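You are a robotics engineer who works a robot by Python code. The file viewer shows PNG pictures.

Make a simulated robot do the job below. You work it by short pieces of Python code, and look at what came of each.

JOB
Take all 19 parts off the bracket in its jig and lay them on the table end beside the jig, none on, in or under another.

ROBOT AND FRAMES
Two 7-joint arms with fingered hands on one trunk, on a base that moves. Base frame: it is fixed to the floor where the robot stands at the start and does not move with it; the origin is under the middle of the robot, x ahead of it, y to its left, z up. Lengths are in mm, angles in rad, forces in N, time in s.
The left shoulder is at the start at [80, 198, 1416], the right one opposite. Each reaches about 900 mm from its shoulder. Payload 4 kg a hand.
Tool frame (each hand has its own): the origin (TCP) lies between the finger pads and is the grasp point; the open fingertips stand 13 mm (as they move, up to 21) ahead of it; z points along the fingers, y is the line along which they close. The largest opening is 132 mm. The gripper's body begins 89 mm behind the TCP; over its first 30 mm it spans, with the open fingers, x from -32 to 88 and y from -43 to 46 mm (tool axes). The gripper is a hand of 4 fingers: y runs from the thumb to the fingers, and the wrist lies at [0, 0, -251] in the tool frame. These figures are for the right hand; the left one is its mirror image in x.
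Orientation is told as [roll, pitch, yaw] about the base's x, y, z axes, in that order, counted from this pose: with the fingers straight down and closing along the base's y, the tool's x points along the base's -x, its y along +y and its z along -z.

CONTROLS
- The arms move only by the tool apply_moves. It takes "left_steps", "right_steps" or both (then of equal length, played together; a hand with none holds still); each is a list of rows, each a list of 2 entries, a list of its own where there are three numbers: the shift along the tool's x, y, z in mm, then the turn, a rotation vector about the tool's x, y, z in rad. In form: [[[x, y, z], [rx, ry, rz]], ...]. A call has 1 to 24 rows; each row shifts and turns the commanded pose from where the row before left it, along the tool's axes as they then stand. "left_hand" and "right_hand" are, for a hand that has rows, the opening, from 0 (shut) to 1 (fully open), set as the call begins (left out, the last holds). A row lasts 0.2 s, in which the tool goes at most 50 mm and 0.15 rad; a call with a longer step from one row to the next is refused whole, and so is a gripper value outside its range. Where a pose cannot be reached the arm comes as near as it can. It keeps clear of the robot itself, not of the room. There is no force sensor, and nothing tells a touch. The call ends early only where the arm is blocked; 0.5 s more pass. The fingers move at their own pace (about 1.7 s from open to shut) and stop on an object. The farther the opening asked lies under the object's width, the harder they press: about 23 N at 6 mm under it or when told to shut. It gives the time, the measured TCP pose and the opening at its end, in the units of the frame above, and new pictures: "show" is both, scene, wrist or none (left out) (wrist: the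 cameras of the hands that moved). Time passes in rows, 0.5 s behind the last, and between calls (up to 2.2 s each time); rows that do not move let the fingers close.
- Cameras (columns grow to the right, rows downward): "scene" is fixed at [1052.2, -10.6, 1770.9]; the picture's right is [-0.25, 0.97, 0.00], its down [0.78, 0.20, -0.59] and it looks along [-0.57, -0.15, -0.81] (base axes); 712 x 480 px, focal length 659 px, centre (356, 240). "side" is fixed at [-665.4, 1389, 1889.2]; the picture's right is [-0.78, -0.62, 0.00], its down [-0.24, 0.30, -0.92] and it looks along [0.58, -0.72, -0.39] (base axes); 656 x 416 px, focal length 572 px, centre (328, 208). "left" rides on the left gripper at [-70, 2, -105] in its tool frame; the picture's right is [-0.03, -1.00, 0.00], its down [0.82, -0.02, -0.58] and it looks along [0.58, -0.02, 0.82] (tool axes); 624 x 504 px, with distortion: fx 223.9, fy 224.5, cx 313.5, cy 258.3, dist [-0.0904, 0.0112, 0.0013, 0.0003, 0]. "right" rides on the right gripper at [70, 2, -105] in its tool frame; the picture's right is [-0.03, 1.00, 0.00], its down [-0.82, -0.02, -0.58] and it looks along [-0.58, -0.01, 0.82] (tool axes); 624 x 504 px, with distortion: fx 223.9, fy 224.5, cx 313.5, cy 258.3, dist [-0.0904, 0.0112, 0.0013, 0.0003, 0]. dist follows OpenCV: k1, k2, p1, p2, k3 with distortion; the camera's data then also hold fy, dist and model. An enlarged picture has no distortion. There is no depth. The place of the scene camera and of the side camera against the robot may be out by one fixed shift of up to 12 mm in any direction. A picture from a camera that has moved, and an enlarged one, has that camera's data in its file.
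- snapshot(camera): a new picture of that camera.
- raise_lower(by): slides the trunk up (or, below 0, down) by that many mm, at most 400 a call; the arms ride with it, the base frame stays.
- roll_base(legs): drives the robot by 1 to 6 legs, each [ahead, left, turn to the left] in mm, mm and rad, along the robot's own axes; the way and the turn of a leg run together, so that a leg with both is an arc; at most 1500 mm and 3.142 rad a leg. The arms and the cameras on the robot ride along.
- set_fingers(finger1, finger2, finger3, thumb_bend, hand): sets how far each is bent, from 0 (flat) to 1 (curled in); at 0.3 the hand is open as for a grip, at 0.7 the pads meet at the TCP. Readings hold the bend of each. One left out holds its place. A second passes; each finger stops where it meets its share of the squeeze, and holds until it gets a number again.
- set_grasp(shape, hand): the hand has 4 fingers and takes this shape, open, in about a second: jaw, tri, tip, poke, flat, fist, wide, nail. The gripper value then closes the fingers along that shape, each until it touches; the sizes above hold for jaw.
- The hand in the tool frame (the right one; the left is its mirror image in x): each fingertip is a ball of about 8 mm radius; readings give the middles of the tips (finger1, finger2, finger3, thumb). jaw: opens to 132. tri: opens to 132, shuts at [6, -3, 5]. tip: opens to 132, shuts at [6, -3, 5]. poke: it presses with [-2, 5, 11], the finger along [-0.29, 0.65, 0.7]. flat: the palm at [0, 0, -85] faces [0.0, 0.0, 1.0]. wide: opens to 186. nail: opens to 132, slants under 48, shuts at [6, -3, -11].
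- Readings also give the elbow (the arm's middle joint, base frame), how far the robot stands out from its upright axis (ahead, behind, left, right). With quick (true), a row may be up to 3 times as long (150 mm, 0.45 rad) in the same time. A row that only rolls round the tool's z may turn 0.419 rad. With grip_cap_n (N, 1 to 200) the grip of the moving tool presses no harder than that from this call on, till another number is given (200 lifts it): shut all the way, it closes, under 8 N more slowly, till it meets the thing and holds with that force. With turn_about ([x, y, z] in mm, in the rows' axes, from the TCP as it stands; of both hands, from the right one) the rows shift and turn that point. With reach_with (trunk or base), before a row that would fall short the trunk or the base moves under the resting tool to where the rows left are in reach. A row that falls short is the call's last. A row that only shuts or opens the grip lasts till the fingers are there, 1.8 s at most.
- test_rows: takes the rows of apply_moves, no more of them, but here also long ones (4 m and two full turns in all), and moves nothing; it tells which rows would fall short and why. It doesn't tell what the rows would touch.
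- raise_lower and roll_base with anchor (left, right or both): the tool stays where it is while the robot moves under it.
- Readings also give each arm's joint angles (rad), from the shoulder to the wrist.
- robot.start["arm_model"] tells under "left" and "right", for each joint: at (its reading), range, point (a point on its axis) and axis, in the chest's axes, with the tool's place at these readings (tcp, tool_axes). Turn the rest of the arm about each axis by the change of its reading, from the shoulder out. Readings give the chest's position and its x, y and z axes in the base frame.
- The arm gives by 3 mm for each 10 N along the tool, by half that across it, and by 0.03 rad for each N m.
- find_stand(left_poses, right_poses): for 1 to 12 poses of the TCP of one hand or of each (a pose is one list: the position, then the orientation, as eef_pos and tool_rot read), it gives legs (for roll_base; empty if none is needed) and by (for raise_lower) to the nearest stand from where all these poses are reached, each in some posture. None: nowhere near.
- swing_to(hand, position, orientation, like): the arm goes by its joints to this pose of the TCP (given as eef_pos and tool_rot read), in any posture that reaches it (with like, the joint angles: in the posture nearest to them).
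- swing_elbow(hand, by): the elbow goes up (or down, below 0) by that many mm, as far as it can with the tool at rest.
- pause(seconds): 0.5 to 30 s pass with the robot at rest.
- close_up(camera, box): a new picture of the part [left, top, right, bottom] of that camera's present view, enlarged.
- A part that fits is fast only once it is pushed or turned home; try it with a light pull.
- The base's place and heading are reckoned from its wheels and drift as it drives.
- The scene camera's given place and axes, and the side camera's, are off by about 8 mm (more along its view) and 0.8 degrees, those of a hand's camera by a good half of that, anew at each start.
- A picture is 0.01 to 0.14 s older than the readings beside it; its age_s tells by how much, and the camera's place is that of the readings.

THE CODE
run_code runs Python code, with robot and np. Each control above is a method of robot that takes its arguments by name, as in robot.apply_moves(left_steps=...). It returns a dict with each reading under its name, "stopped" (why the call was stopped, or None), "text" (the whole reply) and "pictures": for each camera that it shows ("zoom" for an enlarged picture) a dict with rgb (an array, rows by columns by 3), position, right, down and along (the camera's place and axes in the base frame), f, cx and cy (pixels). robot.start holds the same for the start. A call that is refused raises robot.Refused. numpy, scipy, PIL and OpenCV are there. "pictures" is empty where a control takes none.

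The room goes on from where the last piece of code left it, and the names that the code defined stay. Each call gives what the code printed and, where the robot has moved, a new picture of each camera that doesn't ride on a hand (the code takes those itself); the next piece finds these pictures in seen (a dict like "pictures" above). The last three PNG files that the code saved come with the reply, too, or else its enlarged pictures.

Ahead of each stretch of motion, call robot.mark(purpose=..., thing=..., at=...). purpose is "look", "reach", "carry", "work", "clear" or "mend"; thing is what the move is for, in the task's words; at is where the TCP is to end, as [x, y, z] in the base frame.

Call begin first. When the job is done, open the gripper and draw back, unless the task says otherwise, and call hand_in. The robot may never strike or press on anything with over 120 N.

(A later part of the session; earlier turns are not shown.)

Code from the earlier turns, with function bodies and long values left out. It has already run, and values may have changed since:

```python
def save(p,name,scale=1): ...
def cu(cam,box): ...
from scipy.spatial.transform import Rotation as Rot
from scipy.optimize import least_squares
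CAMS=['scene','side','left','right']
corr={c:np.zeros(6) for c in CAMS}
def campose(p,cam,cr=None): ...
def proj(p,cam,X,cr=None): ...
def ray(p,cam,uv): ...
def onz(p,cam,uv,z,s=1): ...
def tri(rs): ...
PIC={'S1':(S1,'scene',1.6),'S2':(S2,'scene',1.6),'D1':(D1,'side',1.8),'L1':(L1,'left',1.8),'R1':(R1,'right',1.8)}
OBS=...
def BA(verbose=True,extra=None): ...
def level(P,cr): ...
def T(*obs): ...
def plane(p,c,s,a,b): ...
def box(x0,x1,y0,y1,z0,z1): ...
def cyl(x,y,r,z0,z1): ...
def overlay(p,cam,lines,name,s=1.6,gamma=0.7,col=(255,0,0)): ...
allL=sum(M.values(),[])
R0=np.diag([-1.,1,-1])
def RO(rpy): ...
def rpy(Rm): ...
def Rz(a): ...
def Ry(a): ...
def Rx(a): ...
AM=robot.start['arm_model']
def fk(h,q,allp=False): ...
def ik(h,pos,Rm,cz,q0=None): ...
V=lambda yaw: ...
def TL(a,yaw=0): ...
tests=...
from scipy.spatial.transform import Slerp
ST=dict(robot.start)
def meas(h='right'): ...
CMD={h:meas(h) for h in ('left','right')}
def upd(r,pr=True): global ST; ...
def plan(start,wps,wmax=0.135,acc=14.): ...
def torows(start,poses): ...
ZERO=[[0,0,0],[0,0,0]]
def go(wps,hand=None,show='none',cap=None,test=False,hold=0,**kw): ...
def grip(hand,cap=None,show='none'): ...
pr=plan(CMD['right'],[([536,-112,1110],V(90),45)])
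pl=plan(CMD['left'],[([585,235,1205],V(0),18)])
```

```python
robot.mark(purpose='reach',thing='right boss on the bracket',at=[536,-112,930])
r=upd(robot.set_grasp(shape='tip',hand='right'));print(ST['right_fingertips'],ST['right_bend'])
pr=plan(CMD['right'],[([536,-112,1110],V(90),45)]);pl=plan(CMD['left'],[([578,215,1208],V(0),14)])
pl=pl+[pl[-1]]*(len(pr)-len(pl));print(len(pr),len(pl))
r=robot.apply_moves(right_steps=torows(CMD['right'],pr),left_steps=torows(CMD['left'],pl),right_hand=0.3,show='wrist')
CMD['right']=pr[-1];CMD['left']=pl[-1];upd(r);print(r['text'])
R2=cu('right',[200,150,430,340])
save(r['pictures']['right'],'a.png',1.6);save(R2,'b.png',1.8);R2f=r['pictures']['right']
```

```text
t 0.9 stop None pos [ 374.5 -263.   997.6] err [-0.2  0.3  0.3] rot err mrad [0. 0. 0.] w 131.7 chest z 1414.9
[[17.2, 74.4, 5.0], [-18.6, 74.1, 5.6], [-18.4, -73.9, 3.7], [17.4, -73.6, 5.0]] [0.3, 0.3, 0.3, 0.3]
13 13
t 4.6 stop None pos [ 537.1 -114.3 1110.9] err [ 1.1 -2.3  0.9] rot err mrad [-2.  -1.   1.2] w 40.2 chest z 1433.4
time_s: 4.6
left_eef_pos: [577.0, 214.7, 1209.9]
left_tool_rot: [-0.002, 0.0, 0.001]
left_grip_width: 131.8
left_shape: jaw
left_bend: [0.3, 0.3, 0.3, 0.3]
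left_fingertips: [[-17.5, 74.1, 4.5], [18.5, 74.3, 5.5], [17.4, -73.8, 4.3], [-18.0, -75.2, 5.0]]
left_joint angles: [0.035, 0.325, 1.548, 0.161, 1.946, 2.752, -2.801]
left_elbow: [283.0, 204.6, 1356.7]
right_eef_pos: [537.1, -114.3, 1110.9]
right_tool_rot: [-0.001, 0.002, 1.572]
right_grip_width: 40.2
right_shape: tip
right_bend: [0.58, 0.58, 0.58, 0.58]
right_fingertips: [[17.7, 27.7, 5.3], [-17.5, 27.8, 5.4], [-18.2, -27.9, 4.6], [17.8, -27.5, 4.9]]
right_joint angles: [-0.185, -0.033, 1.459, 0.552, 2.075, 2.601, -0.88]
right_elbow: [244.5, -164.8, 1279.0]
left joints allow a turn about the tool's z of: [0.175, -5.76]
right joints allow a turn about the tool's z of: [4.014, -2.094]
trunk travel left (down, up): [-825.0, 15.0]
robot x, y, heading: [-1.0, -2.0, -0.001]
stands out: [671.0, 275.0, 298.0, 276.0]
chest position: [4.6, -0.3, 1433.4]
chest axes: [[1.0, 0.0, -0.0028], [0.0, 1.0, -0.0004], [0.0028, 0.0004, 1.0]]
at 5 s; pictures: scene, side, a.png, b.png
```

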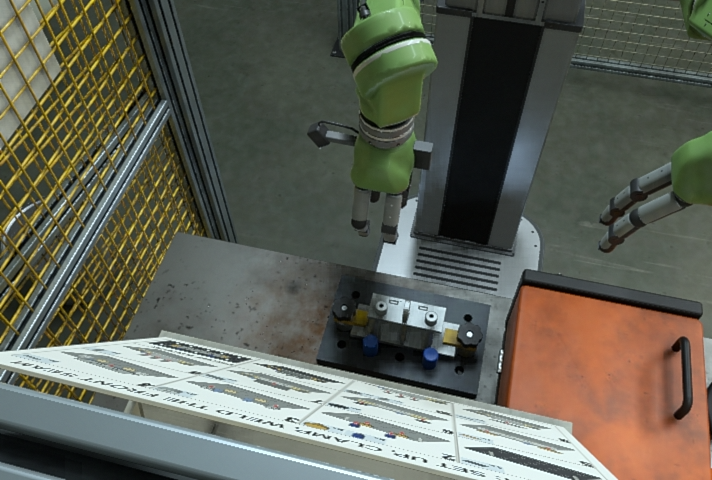

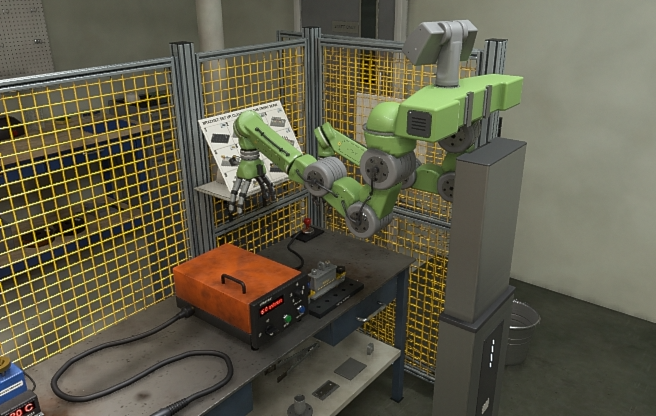

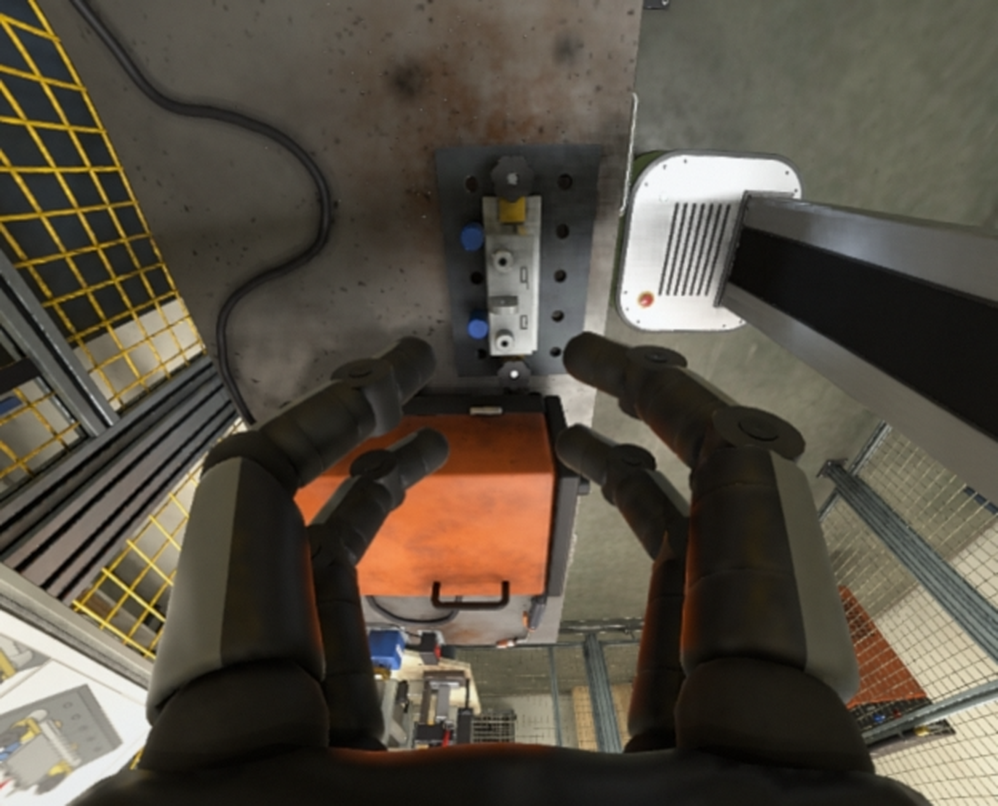

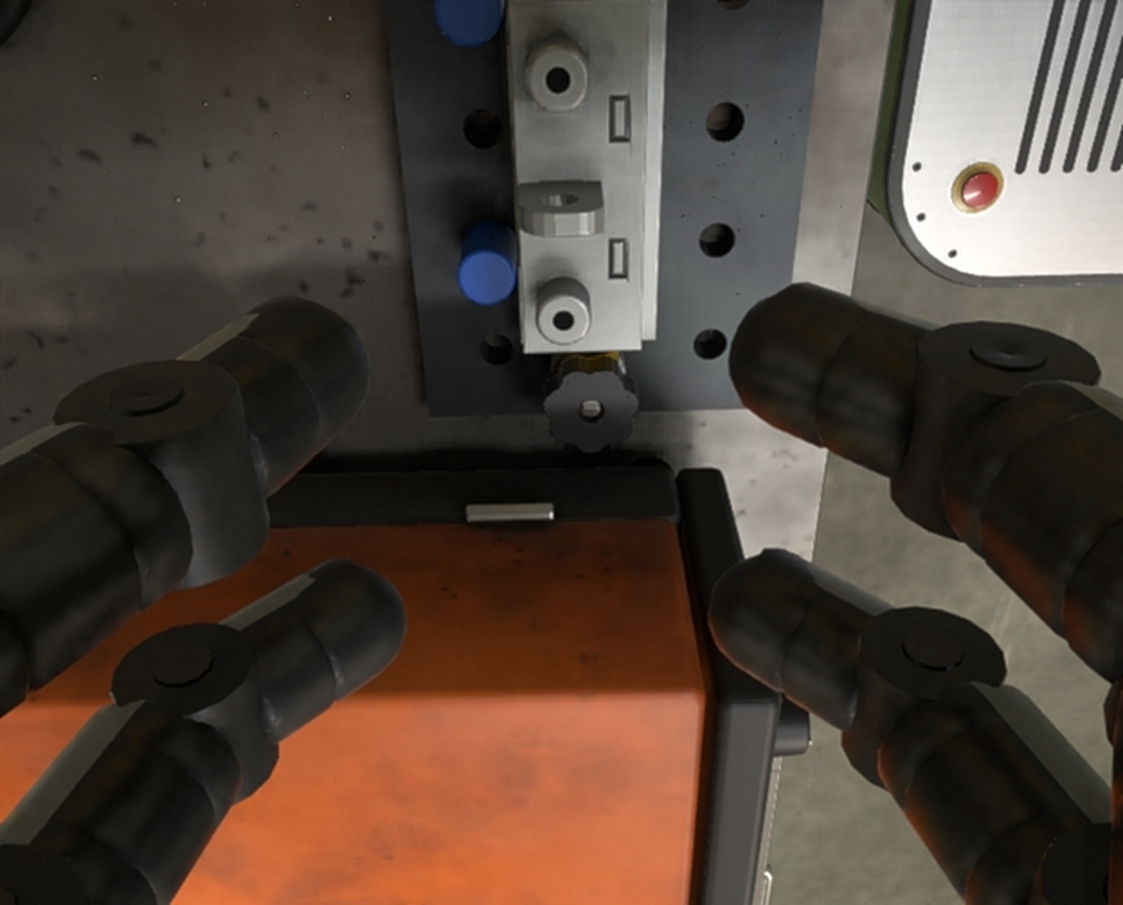

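```python
R2=cu('right',[255,85,385,255]); S5=cu('scene',[295,90,455,255]); D3=cu('side',[215,140,300,200])
ST2=dict(ST)
save(R2,'a.png',2);save(S5,'b.png',2);save(D3,'c.png',2)
```

```text
at 5 s; pictures: a.png, b.png, c.png
```

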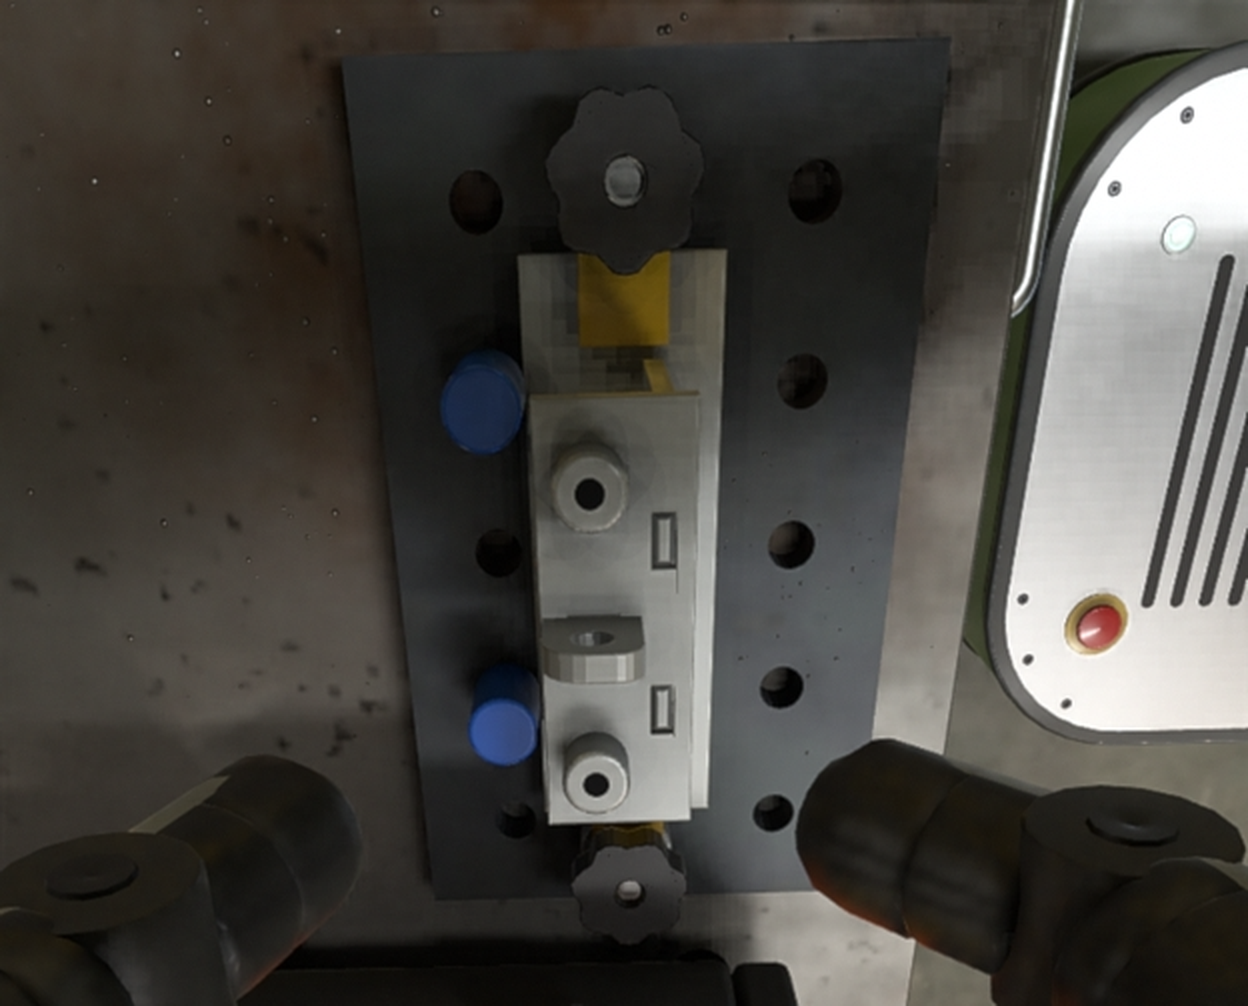

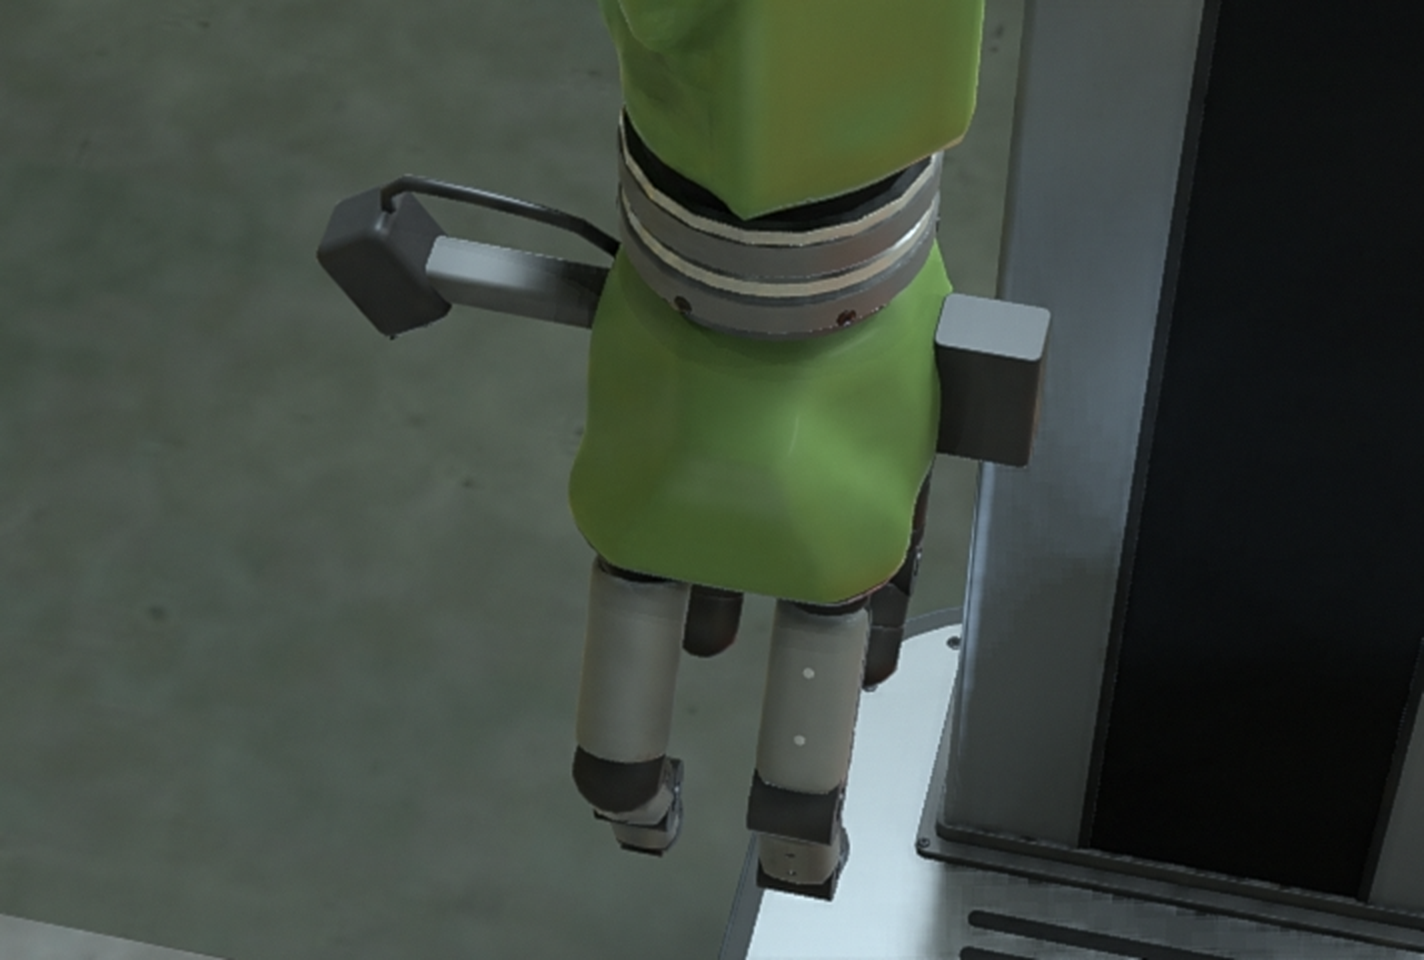

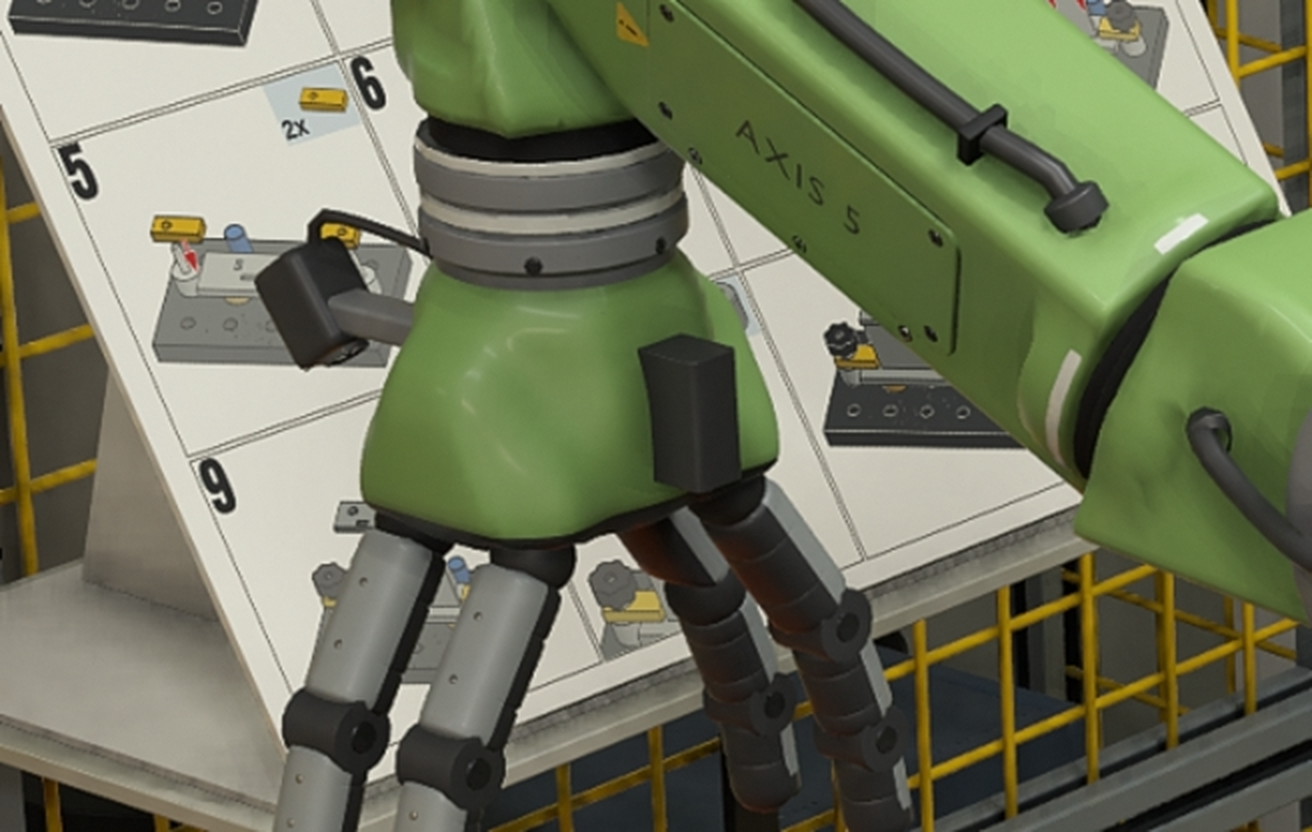

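```python
r=robot.raise_lower(by=-180)
for h in CMD: CMD[h]=(CMD[h][0]+[0,0,-180],CMD[h][1])
upd(r);print(r['text'])
R3f=robot.snapshot(camera='right')['pictures']['right']
R3=cu('right',[200,20,450,330]);ST3=dict(ST)
save(R3f,'a.png',2);save(R3,'b.png',2)
```

```text
t 7.3 stop None pos [ 536.3 -112.9  933.5] err [ 0.3 -0.9  3.5] rot err mrad [-2.  -1.   1.2] w 40.2 chest z 1255.3
time_s: 7.3
left_eef_pos: [576.4, 213.8, 1032.4]
left_tool_rot: [0.0, 0.001, 0.001]
left_grip_width: 131.8
left_shape: jaw
left_bend: [0.3, 0.3, 0.3, 0.3]
left_fingertips: [[-17.5, 74.1, 4.5], [18.5, 74.3, 5.5], [17.4, -73.8, 4.3], [-18.0, -75.2, 5.0]]
left_joint angles: [0.035, 0.325, 1.539, 0.175, 1.929, 2.773, -2.819]
left_elbow: [283.5, 202.2, 1179.0]
right_eef_pos: [536.3, -112.9, 933.5]
right_tool_rot: [-0.001, 0.002, 1.572]
right_grip_width: 40.2
right_shape: tip
right_bend: [0.58, 0.58, 0.58, 0.58]
right_fingertips: [[17.7, 27.7, 5.3], [-17.5, 27.8, 5.4], [-18.2, -27.9, 4.6], [17.8, -27.5, 4.9]]
right_joint angles: [-0.185, -0.03, 1.443, 0.571, 2.061, 2.618, -0.895]
right_elbow: [242.8, -167.4, 1099.6]
trunk travel left (down, up): [-662.0, 178.0]
robot x, y, heading: [-1.0, -2.0, -0.001]
stands out: [670.0, 275.0, 298.0, 277.0]
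chest position: [2.3, 0.4, 1255.3]
chest axes: [[1.0, 0.0, -0.0026], [0.0, 1.0, -0.0002], [0.0026, 0.0002, 1.0]]
at 7 s; pictures: scene, side, a.png, b.png
```

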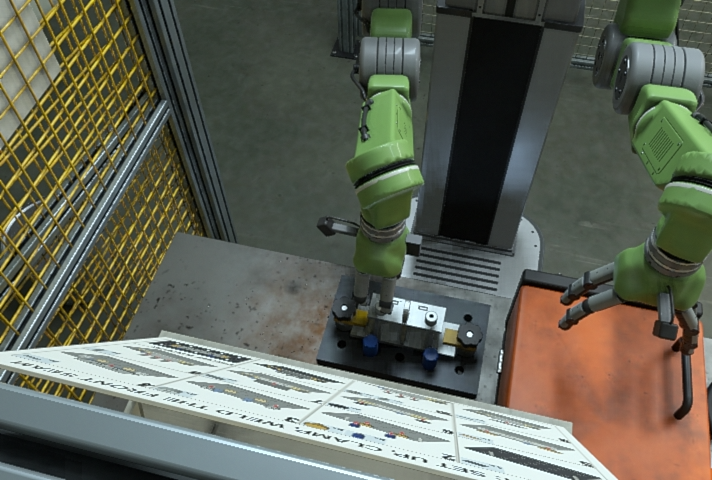

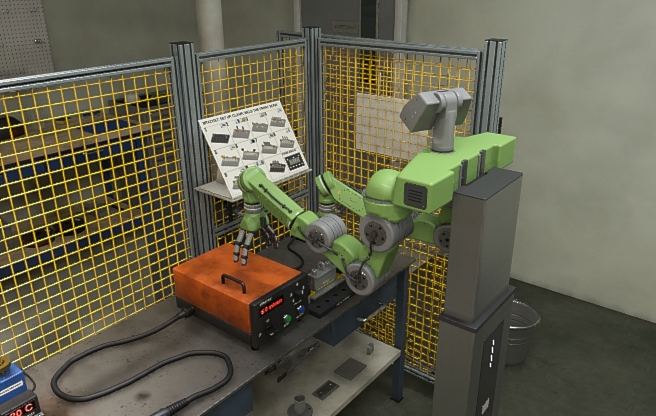

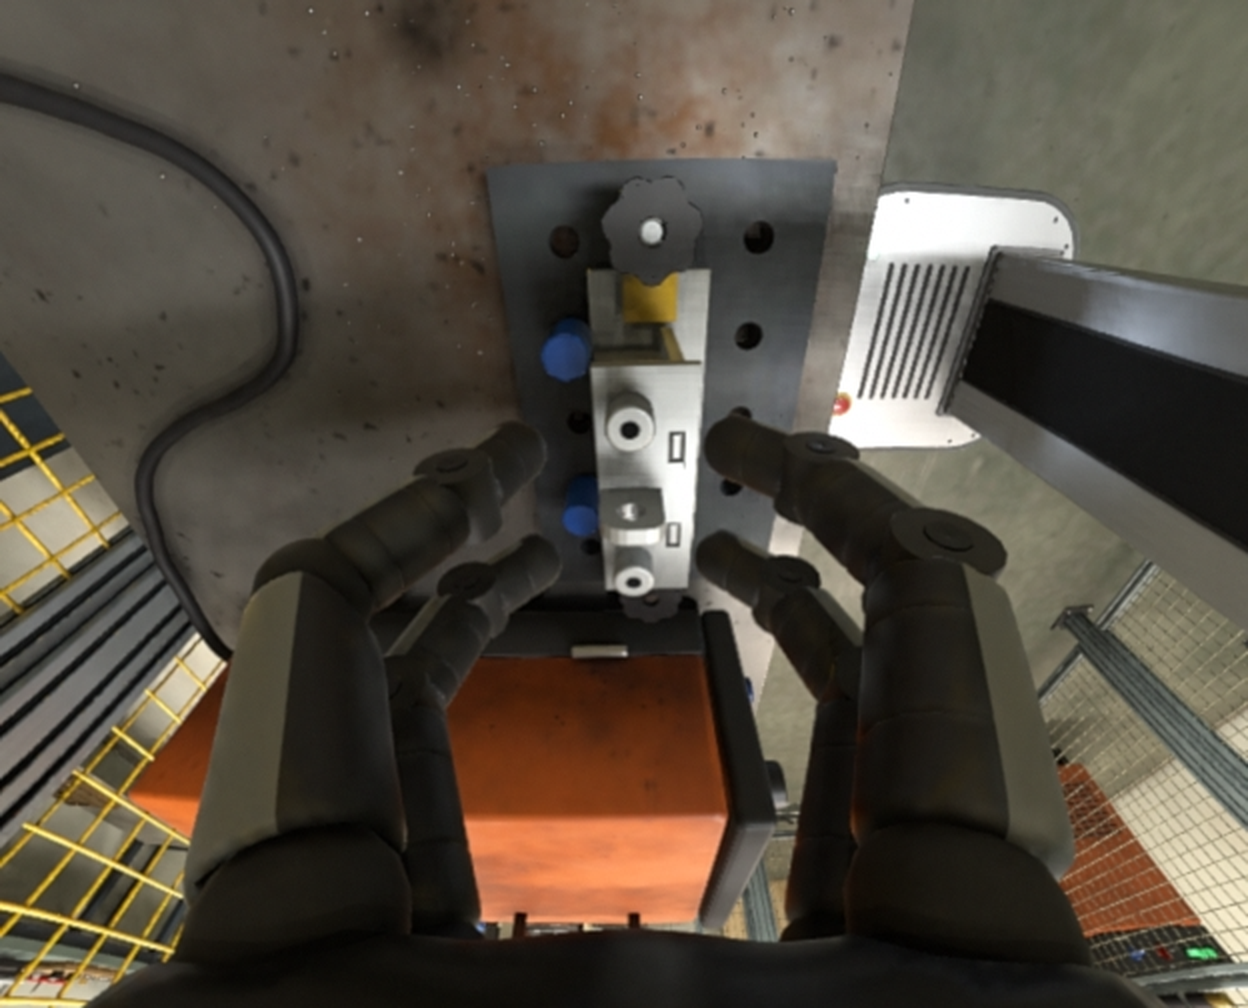

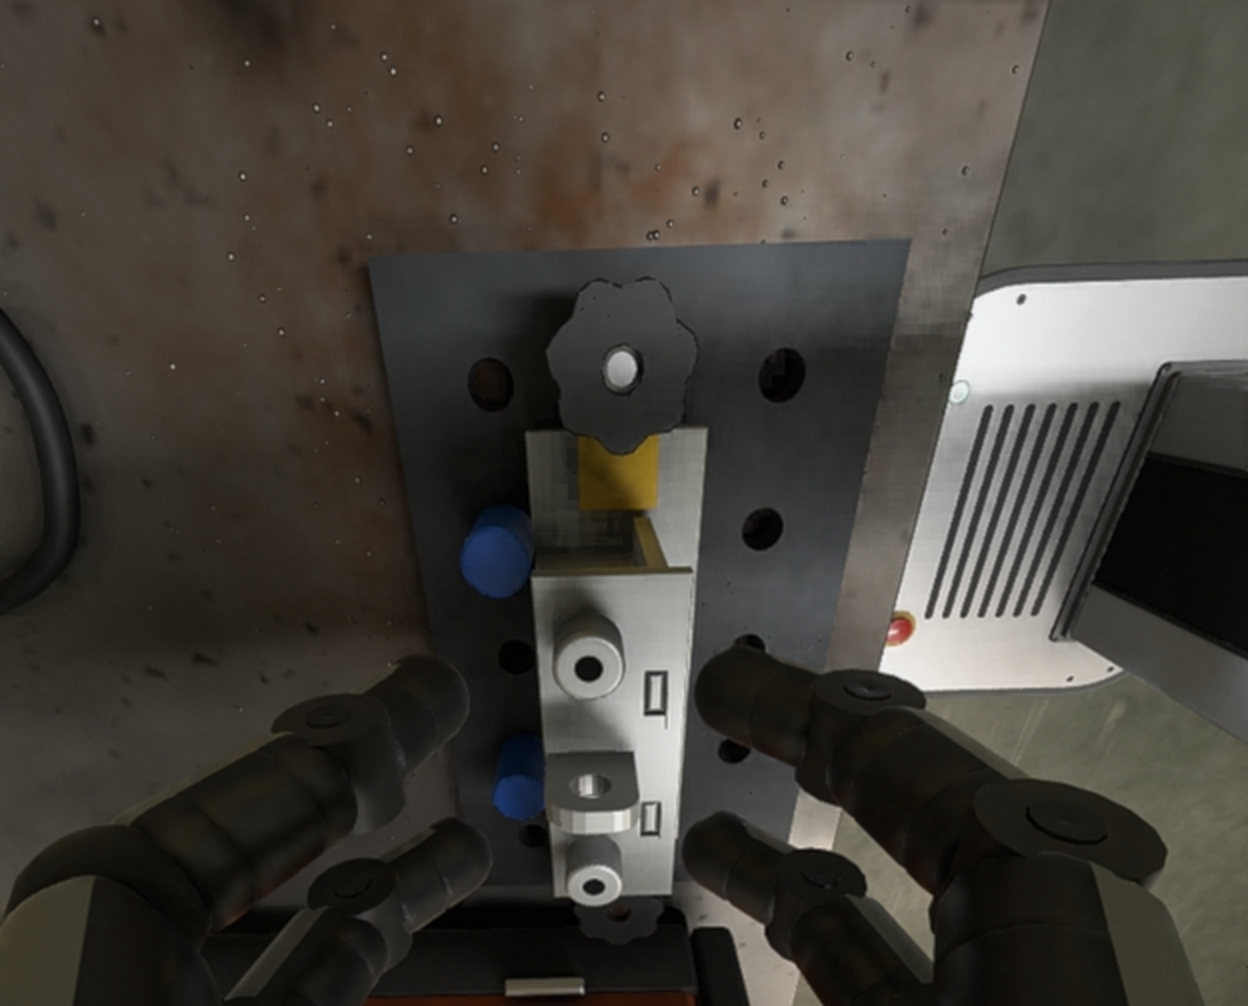

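```python
PIC['R2']=(R2,'right',2);PIC['R3']=(R3,'right',2)
add={'R2':{'Jbr':(343,57),'Jfr':(949,38),'B1':(476,202),'H1':(815,190),'H2':(803,380),'H3':(791,544),'H4':(782,687),'H5':(772,812),'B3':(498,553),'B5':(516,820),'studR':(624,181),'bossR':(590,494),'bossL':(596,784),'BPbr':(519,255),'BPfr':(727,250),'TPbr':(529,398),'TPfr':(699,395),'TPbl':(549,824),'TPfl':(690,820),'pinL':(503,731),'BPfl':(708,807),'stR_b':(580,346),'stR_f':(668,344)},
'R3':{'Jbr':(368,258),'Jfr':(910,239),'B1':(491,384),'H1':(782,375),'H2':(762,528),'B3':(516,657),'studR':(621,369),'bossR':(588,668),'bossL':(594,886),'BPbr':(526,432),'BPfr':(707,428),'TPbr':(532,576),'TPfr':(692,573),'TPbl':(555,896),'TPfl':(671,893),'stR_b':(581,510),'stR_f':(657,508)}}
for k,d in add.items():
    for n,uv in d.items():OBS[n][k]=uv
def BA(verbose=True,extra=None):
    names=[n for n in OBS if len(OBS[n])>1];hk=[k for k in PIC if PIC[k][1] in('left','right')];nh=len(hk)
    X0=[tri([ray(PIC[k][0],PIC[k][1],(np.array(uv)+.5)/PIC[k][2]-.5) for k,uv in OBS[n].items()]) for n in names]
    sig={'scene':[8]*3+[.01]*3,'side':[8]*3+[.01]*3,'left':[3]*3+[.006]*3,'right':[3]*3+[.006]*3}
    byk={k:[(i,OBS[n][k]) for i,n in enumerate(names) if k in OBS[n]] for k in PIC}
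    def res(v,det=False):
        cr={c:v[6*i:6*i+6] for i,c in enumerate(CAMS)};J=v[24:24+6*nh].reshape(-1,6);X=v[24+6*nh:].reshape(-1,3);r=[];D=[]
        for k,l in byk.items():
            p,c,s=PIC[k];idx=[i for i,_ in l];uv=(np.array([u for _,u in l])+.5)/s-.5
            e=(proj(p,c,X[idx],cr[c]+(J[hk.index(k)] if k in hk else 0))-uv)*(np.linalg.norm(X[idx]-p['position'],axis=1)/p['f'])[:,None]
            r+=list(e.ravel()/0.4);D+=[(names[i],k,ee) for i,ee in zip(idx,e)]
        for c in CAMS:r+=list(cr[c]/sig[c])
        r+=list((J/np.array([.5]*3+[.0012]*3)).ravel())
        if extra: r+=list(extra(dict(zip(names,X)),cr))
        return D if det else np.array(r)
    s=least_squares(res,np.r_[np.concatenate([corr[c] for c in CAMS]),np.zeros(6*nh),np.ravel(X0)],x_scale=np.r_[([1]*3+[.002]*3)*(4+nh),np.ones(3*len(names))],loss='soft_l1',f_scale=2);v=s.x
    for i,c in enumerate(CAMS):corr[c]=v[6*i:6*i+6];print(c,corr[c][:3],corr[c][3:]*1000)
    P=dict(zip(names,v[24+6*nh:].reshape(-1,3)))
    cov=np.linalg.inv(s.jac.T@s.jac);print('sd of first point',np.sqrt(np.diag(cov))[24+6*nh:27+6*nh])
    if verbose:
        print({n:P[n].round(1).tolist() for n in names})
        for n,k,e in res(v,True):
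            if np.linalg.norm(e)>0.9:print('res',n,k,e)
    return P
P=BA(extra=level)
def balls(st,p,cam,r=8):
    L=[];C,_=campose(p,cam);pos=np.array(st['right_eef_pos']);Rm=RO(st['right_tool_rot']);a=np.linspace(0,2*np.pi,37)
    for t in st['right_fingertips']:
        c=pos+Rm@np.array(t);d=c-C;d/=np.linalg.norm(d);e1=np.cross(d,[1,0,.1]);e1/=np.linalg.norm(e1);e2=np.cross(d,e1)
        L.append(c+r*(np.outer(np.cos(a),e1)+np.outer(np.sin(a),e2)))
    return L
overlay(R3,'right',allL+balls(ST3,R3,'right'),'a.png',2)
S6=cu('scene',[330,255,450,345]);overlay(S6,'scene',balls(ST3,S6,'scene'),'b.png',1.8)
D4=cu('side',[225,130,325,205]);save(D4,'c.png',2)
```

```text
scene [  0.5 -13.   -5.7] [-6.5 -6.9 15.8]
side [ 3.4 -9.1 -1.5] [ 0.3 -1.4  4.6]
left [0.9 5.  0.9] [-1.9  1.   1.4]
right [ 0.4 -2.4  2.2] [-3.2  1.2  3.1]
sd of first point [0.7 0.7 2.7]
{'TPfr': [504.4, -130.6, 859.6], 'TPbr': [547.9, -130.9, 860.3], 'TPfl': [504.1, -11.2, 860.2], 'TPbl': [547.9, -11.1, 859.9], 'bossR': [533.0, -110.9, 876.6], 'bossL': [533.1, -31.0, 876.2], 'studR': [522.2, -175.8, 824.5], 'studL': [522.3, 33.9, 824.0], 'H1': [464.5, -171.1, 774.4], 'H2': [464.6, -121.2, 774.3], 'H3': [464.8, -71.0, 774.4], 'H4': [464.6, -21.1, 774.3], 'H5': [464.8, 28.7, 774.4], 'B1': [564.4, -171.1, 774.3], 'B3': [564.6, -71.1, 774.4], 'B5': [564.5, 28.8, 774.4], 'Jfr': [429.9, -205.6, 774.3], 'Jfl': [430.2, 63.3, 774.1], 'Jbr': [598.9, -205.6, 774.2], 'Jfl0': [430.1, 63.6, 754.8], 'Jfr0': [429.7, -205.5, 755.0], 'pinR': [564.5, -121.1, 809.0], 'pinL': [564.4, -21.1, 809.0], 'BPbl': [551.4, 16.5, 792.9], 'BPbr': [551.8, -158.4, 794.0], 'BPfr': [492.2, -158.2, 794.6], 'BPfl': [492.3, 16.1, 794.5], 'stR_f': [508.7, -136.2, 805.4], 'stL_f': [509.3, -6.0, 804.8], 'stL_b': [535.1, -6.2, 804.0], 'stR_b':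 [534.7, -136.0, 804.9]}
res TPbl D1 [-1.4 -0.1]
res TPfr R1 [ 1.2 -0.5]
res stR_f R1 [0.1 1.4]
at 7 s; pictures: a.png, b.png, c.png
```

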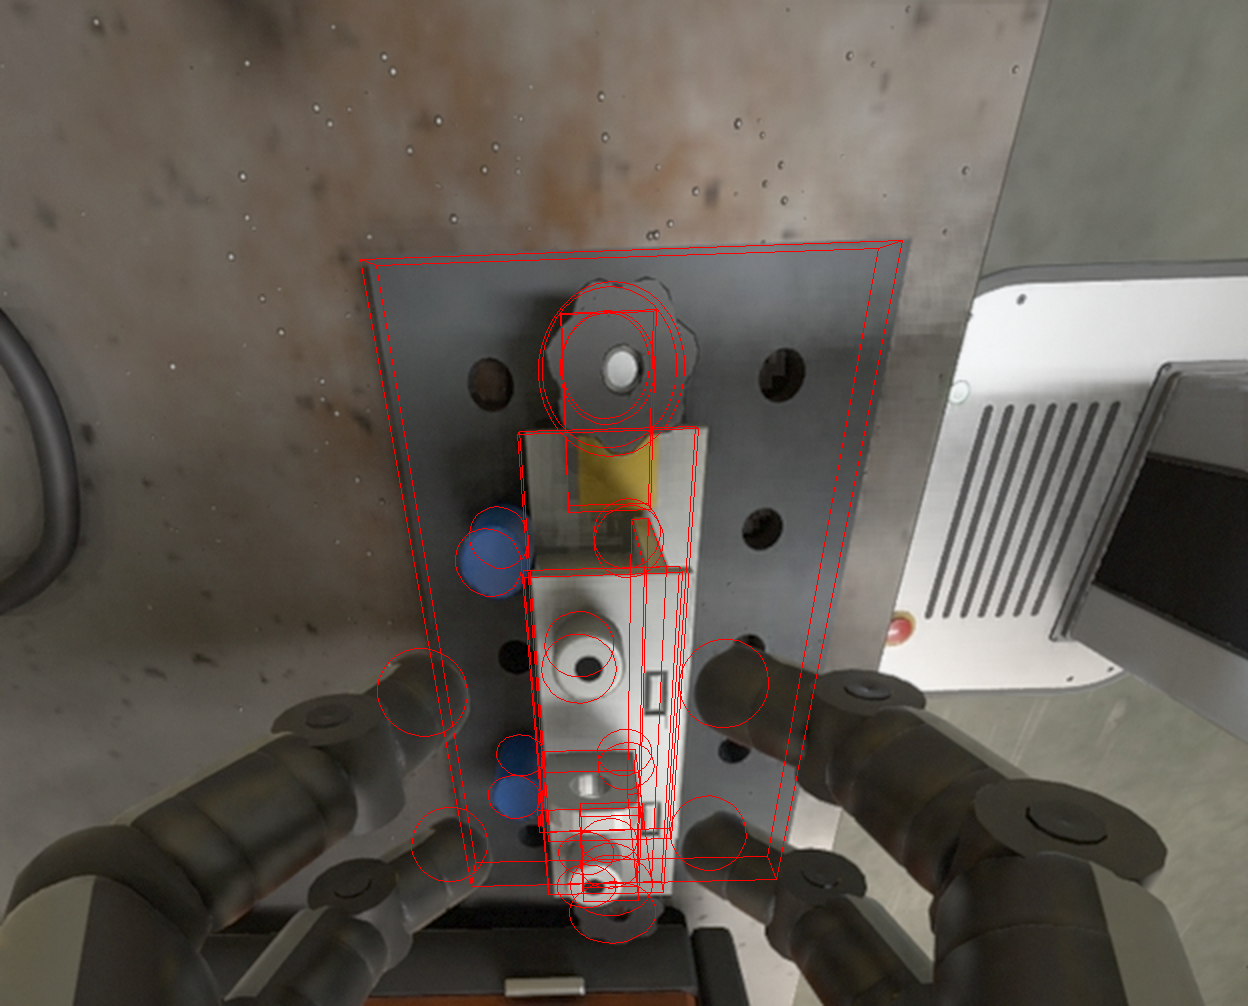

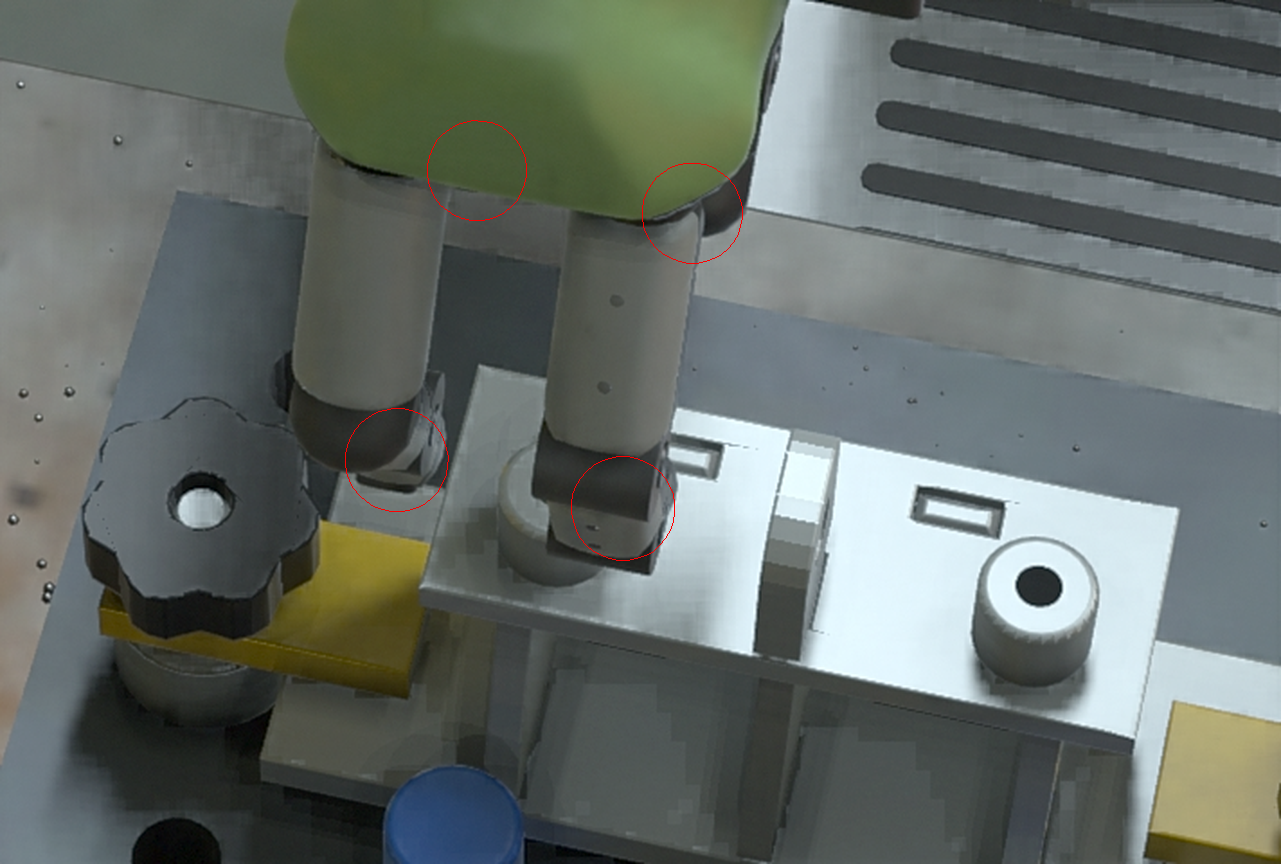

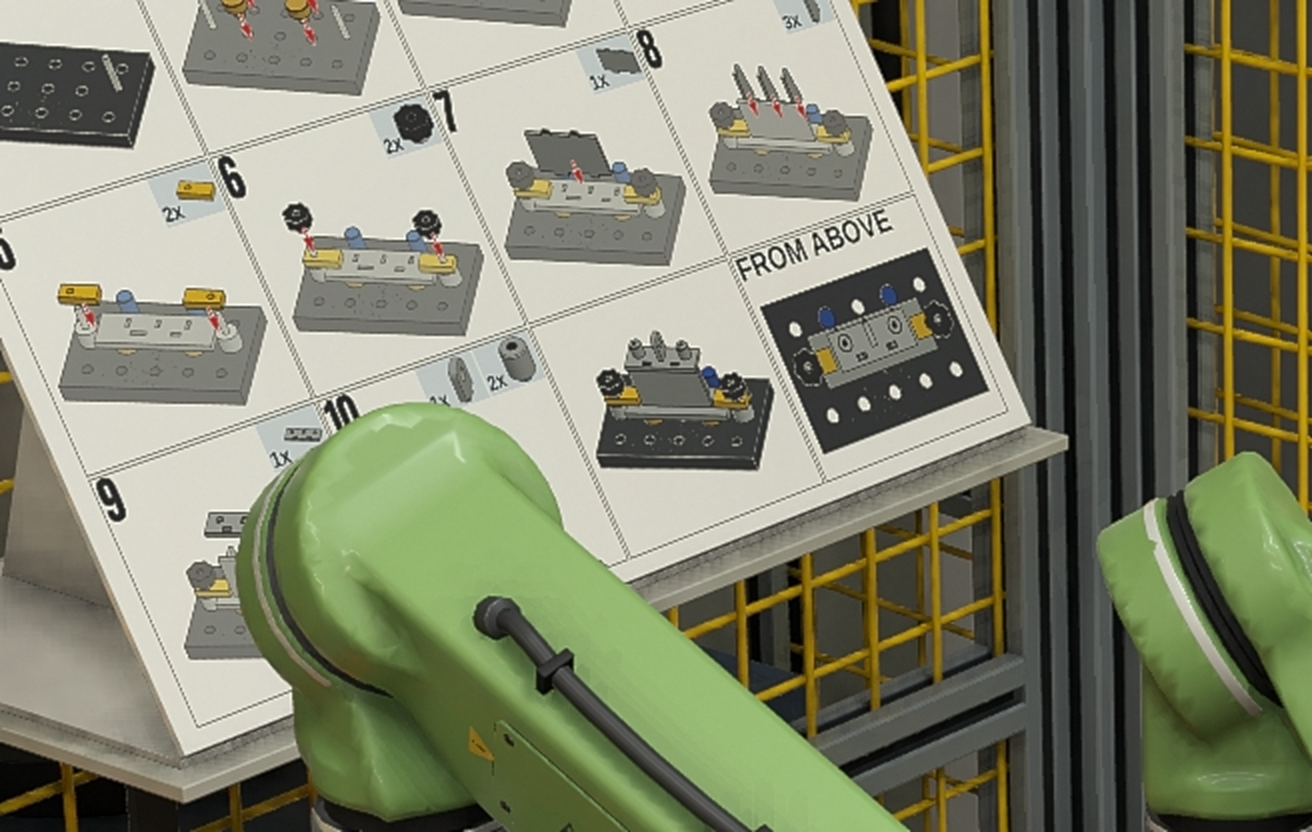

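```python
def balls(st,p,cam,r=8,h='right'):
    L=[];C,_=campose(p,cam);pos=np.array(st[h+'_eef_pos']);Rm=RO(st[h+'_tool_rot']);a=np.linspace(0,2*np.pi,37)
    for t in st[h+'_fingertips']:
        c=pos+Rm@np.array(t);d=c-C;d/=np.linalg.norm(d);e1=np.cross(d,[1,0,.1]);e1/=np.linalg.norm(e1);e2=np.cross(d,e1)
        L.append(c+r*(np.outer(np.cos(a),e1)+np.outer(np.sin(a),e2)))
    return L
S7=cu('scene',[545,270,705,365]);D5=cu('side',[215,210,300,275])
overlay(S7,'scene',balls(ST3,S7,'scene',h='left'),'a.png',2);overlay(D5,'side',balls(ST3,D5,'side',h='left'),'b.png',2)
R4=cu('right',[230,190,400,310]);overlay(R4,'right',balls(ST3,R4,'right'),'c.png',2,gamma=.5)
```

```text
at 7 s; pictures: a.png, b.png, c.png
```

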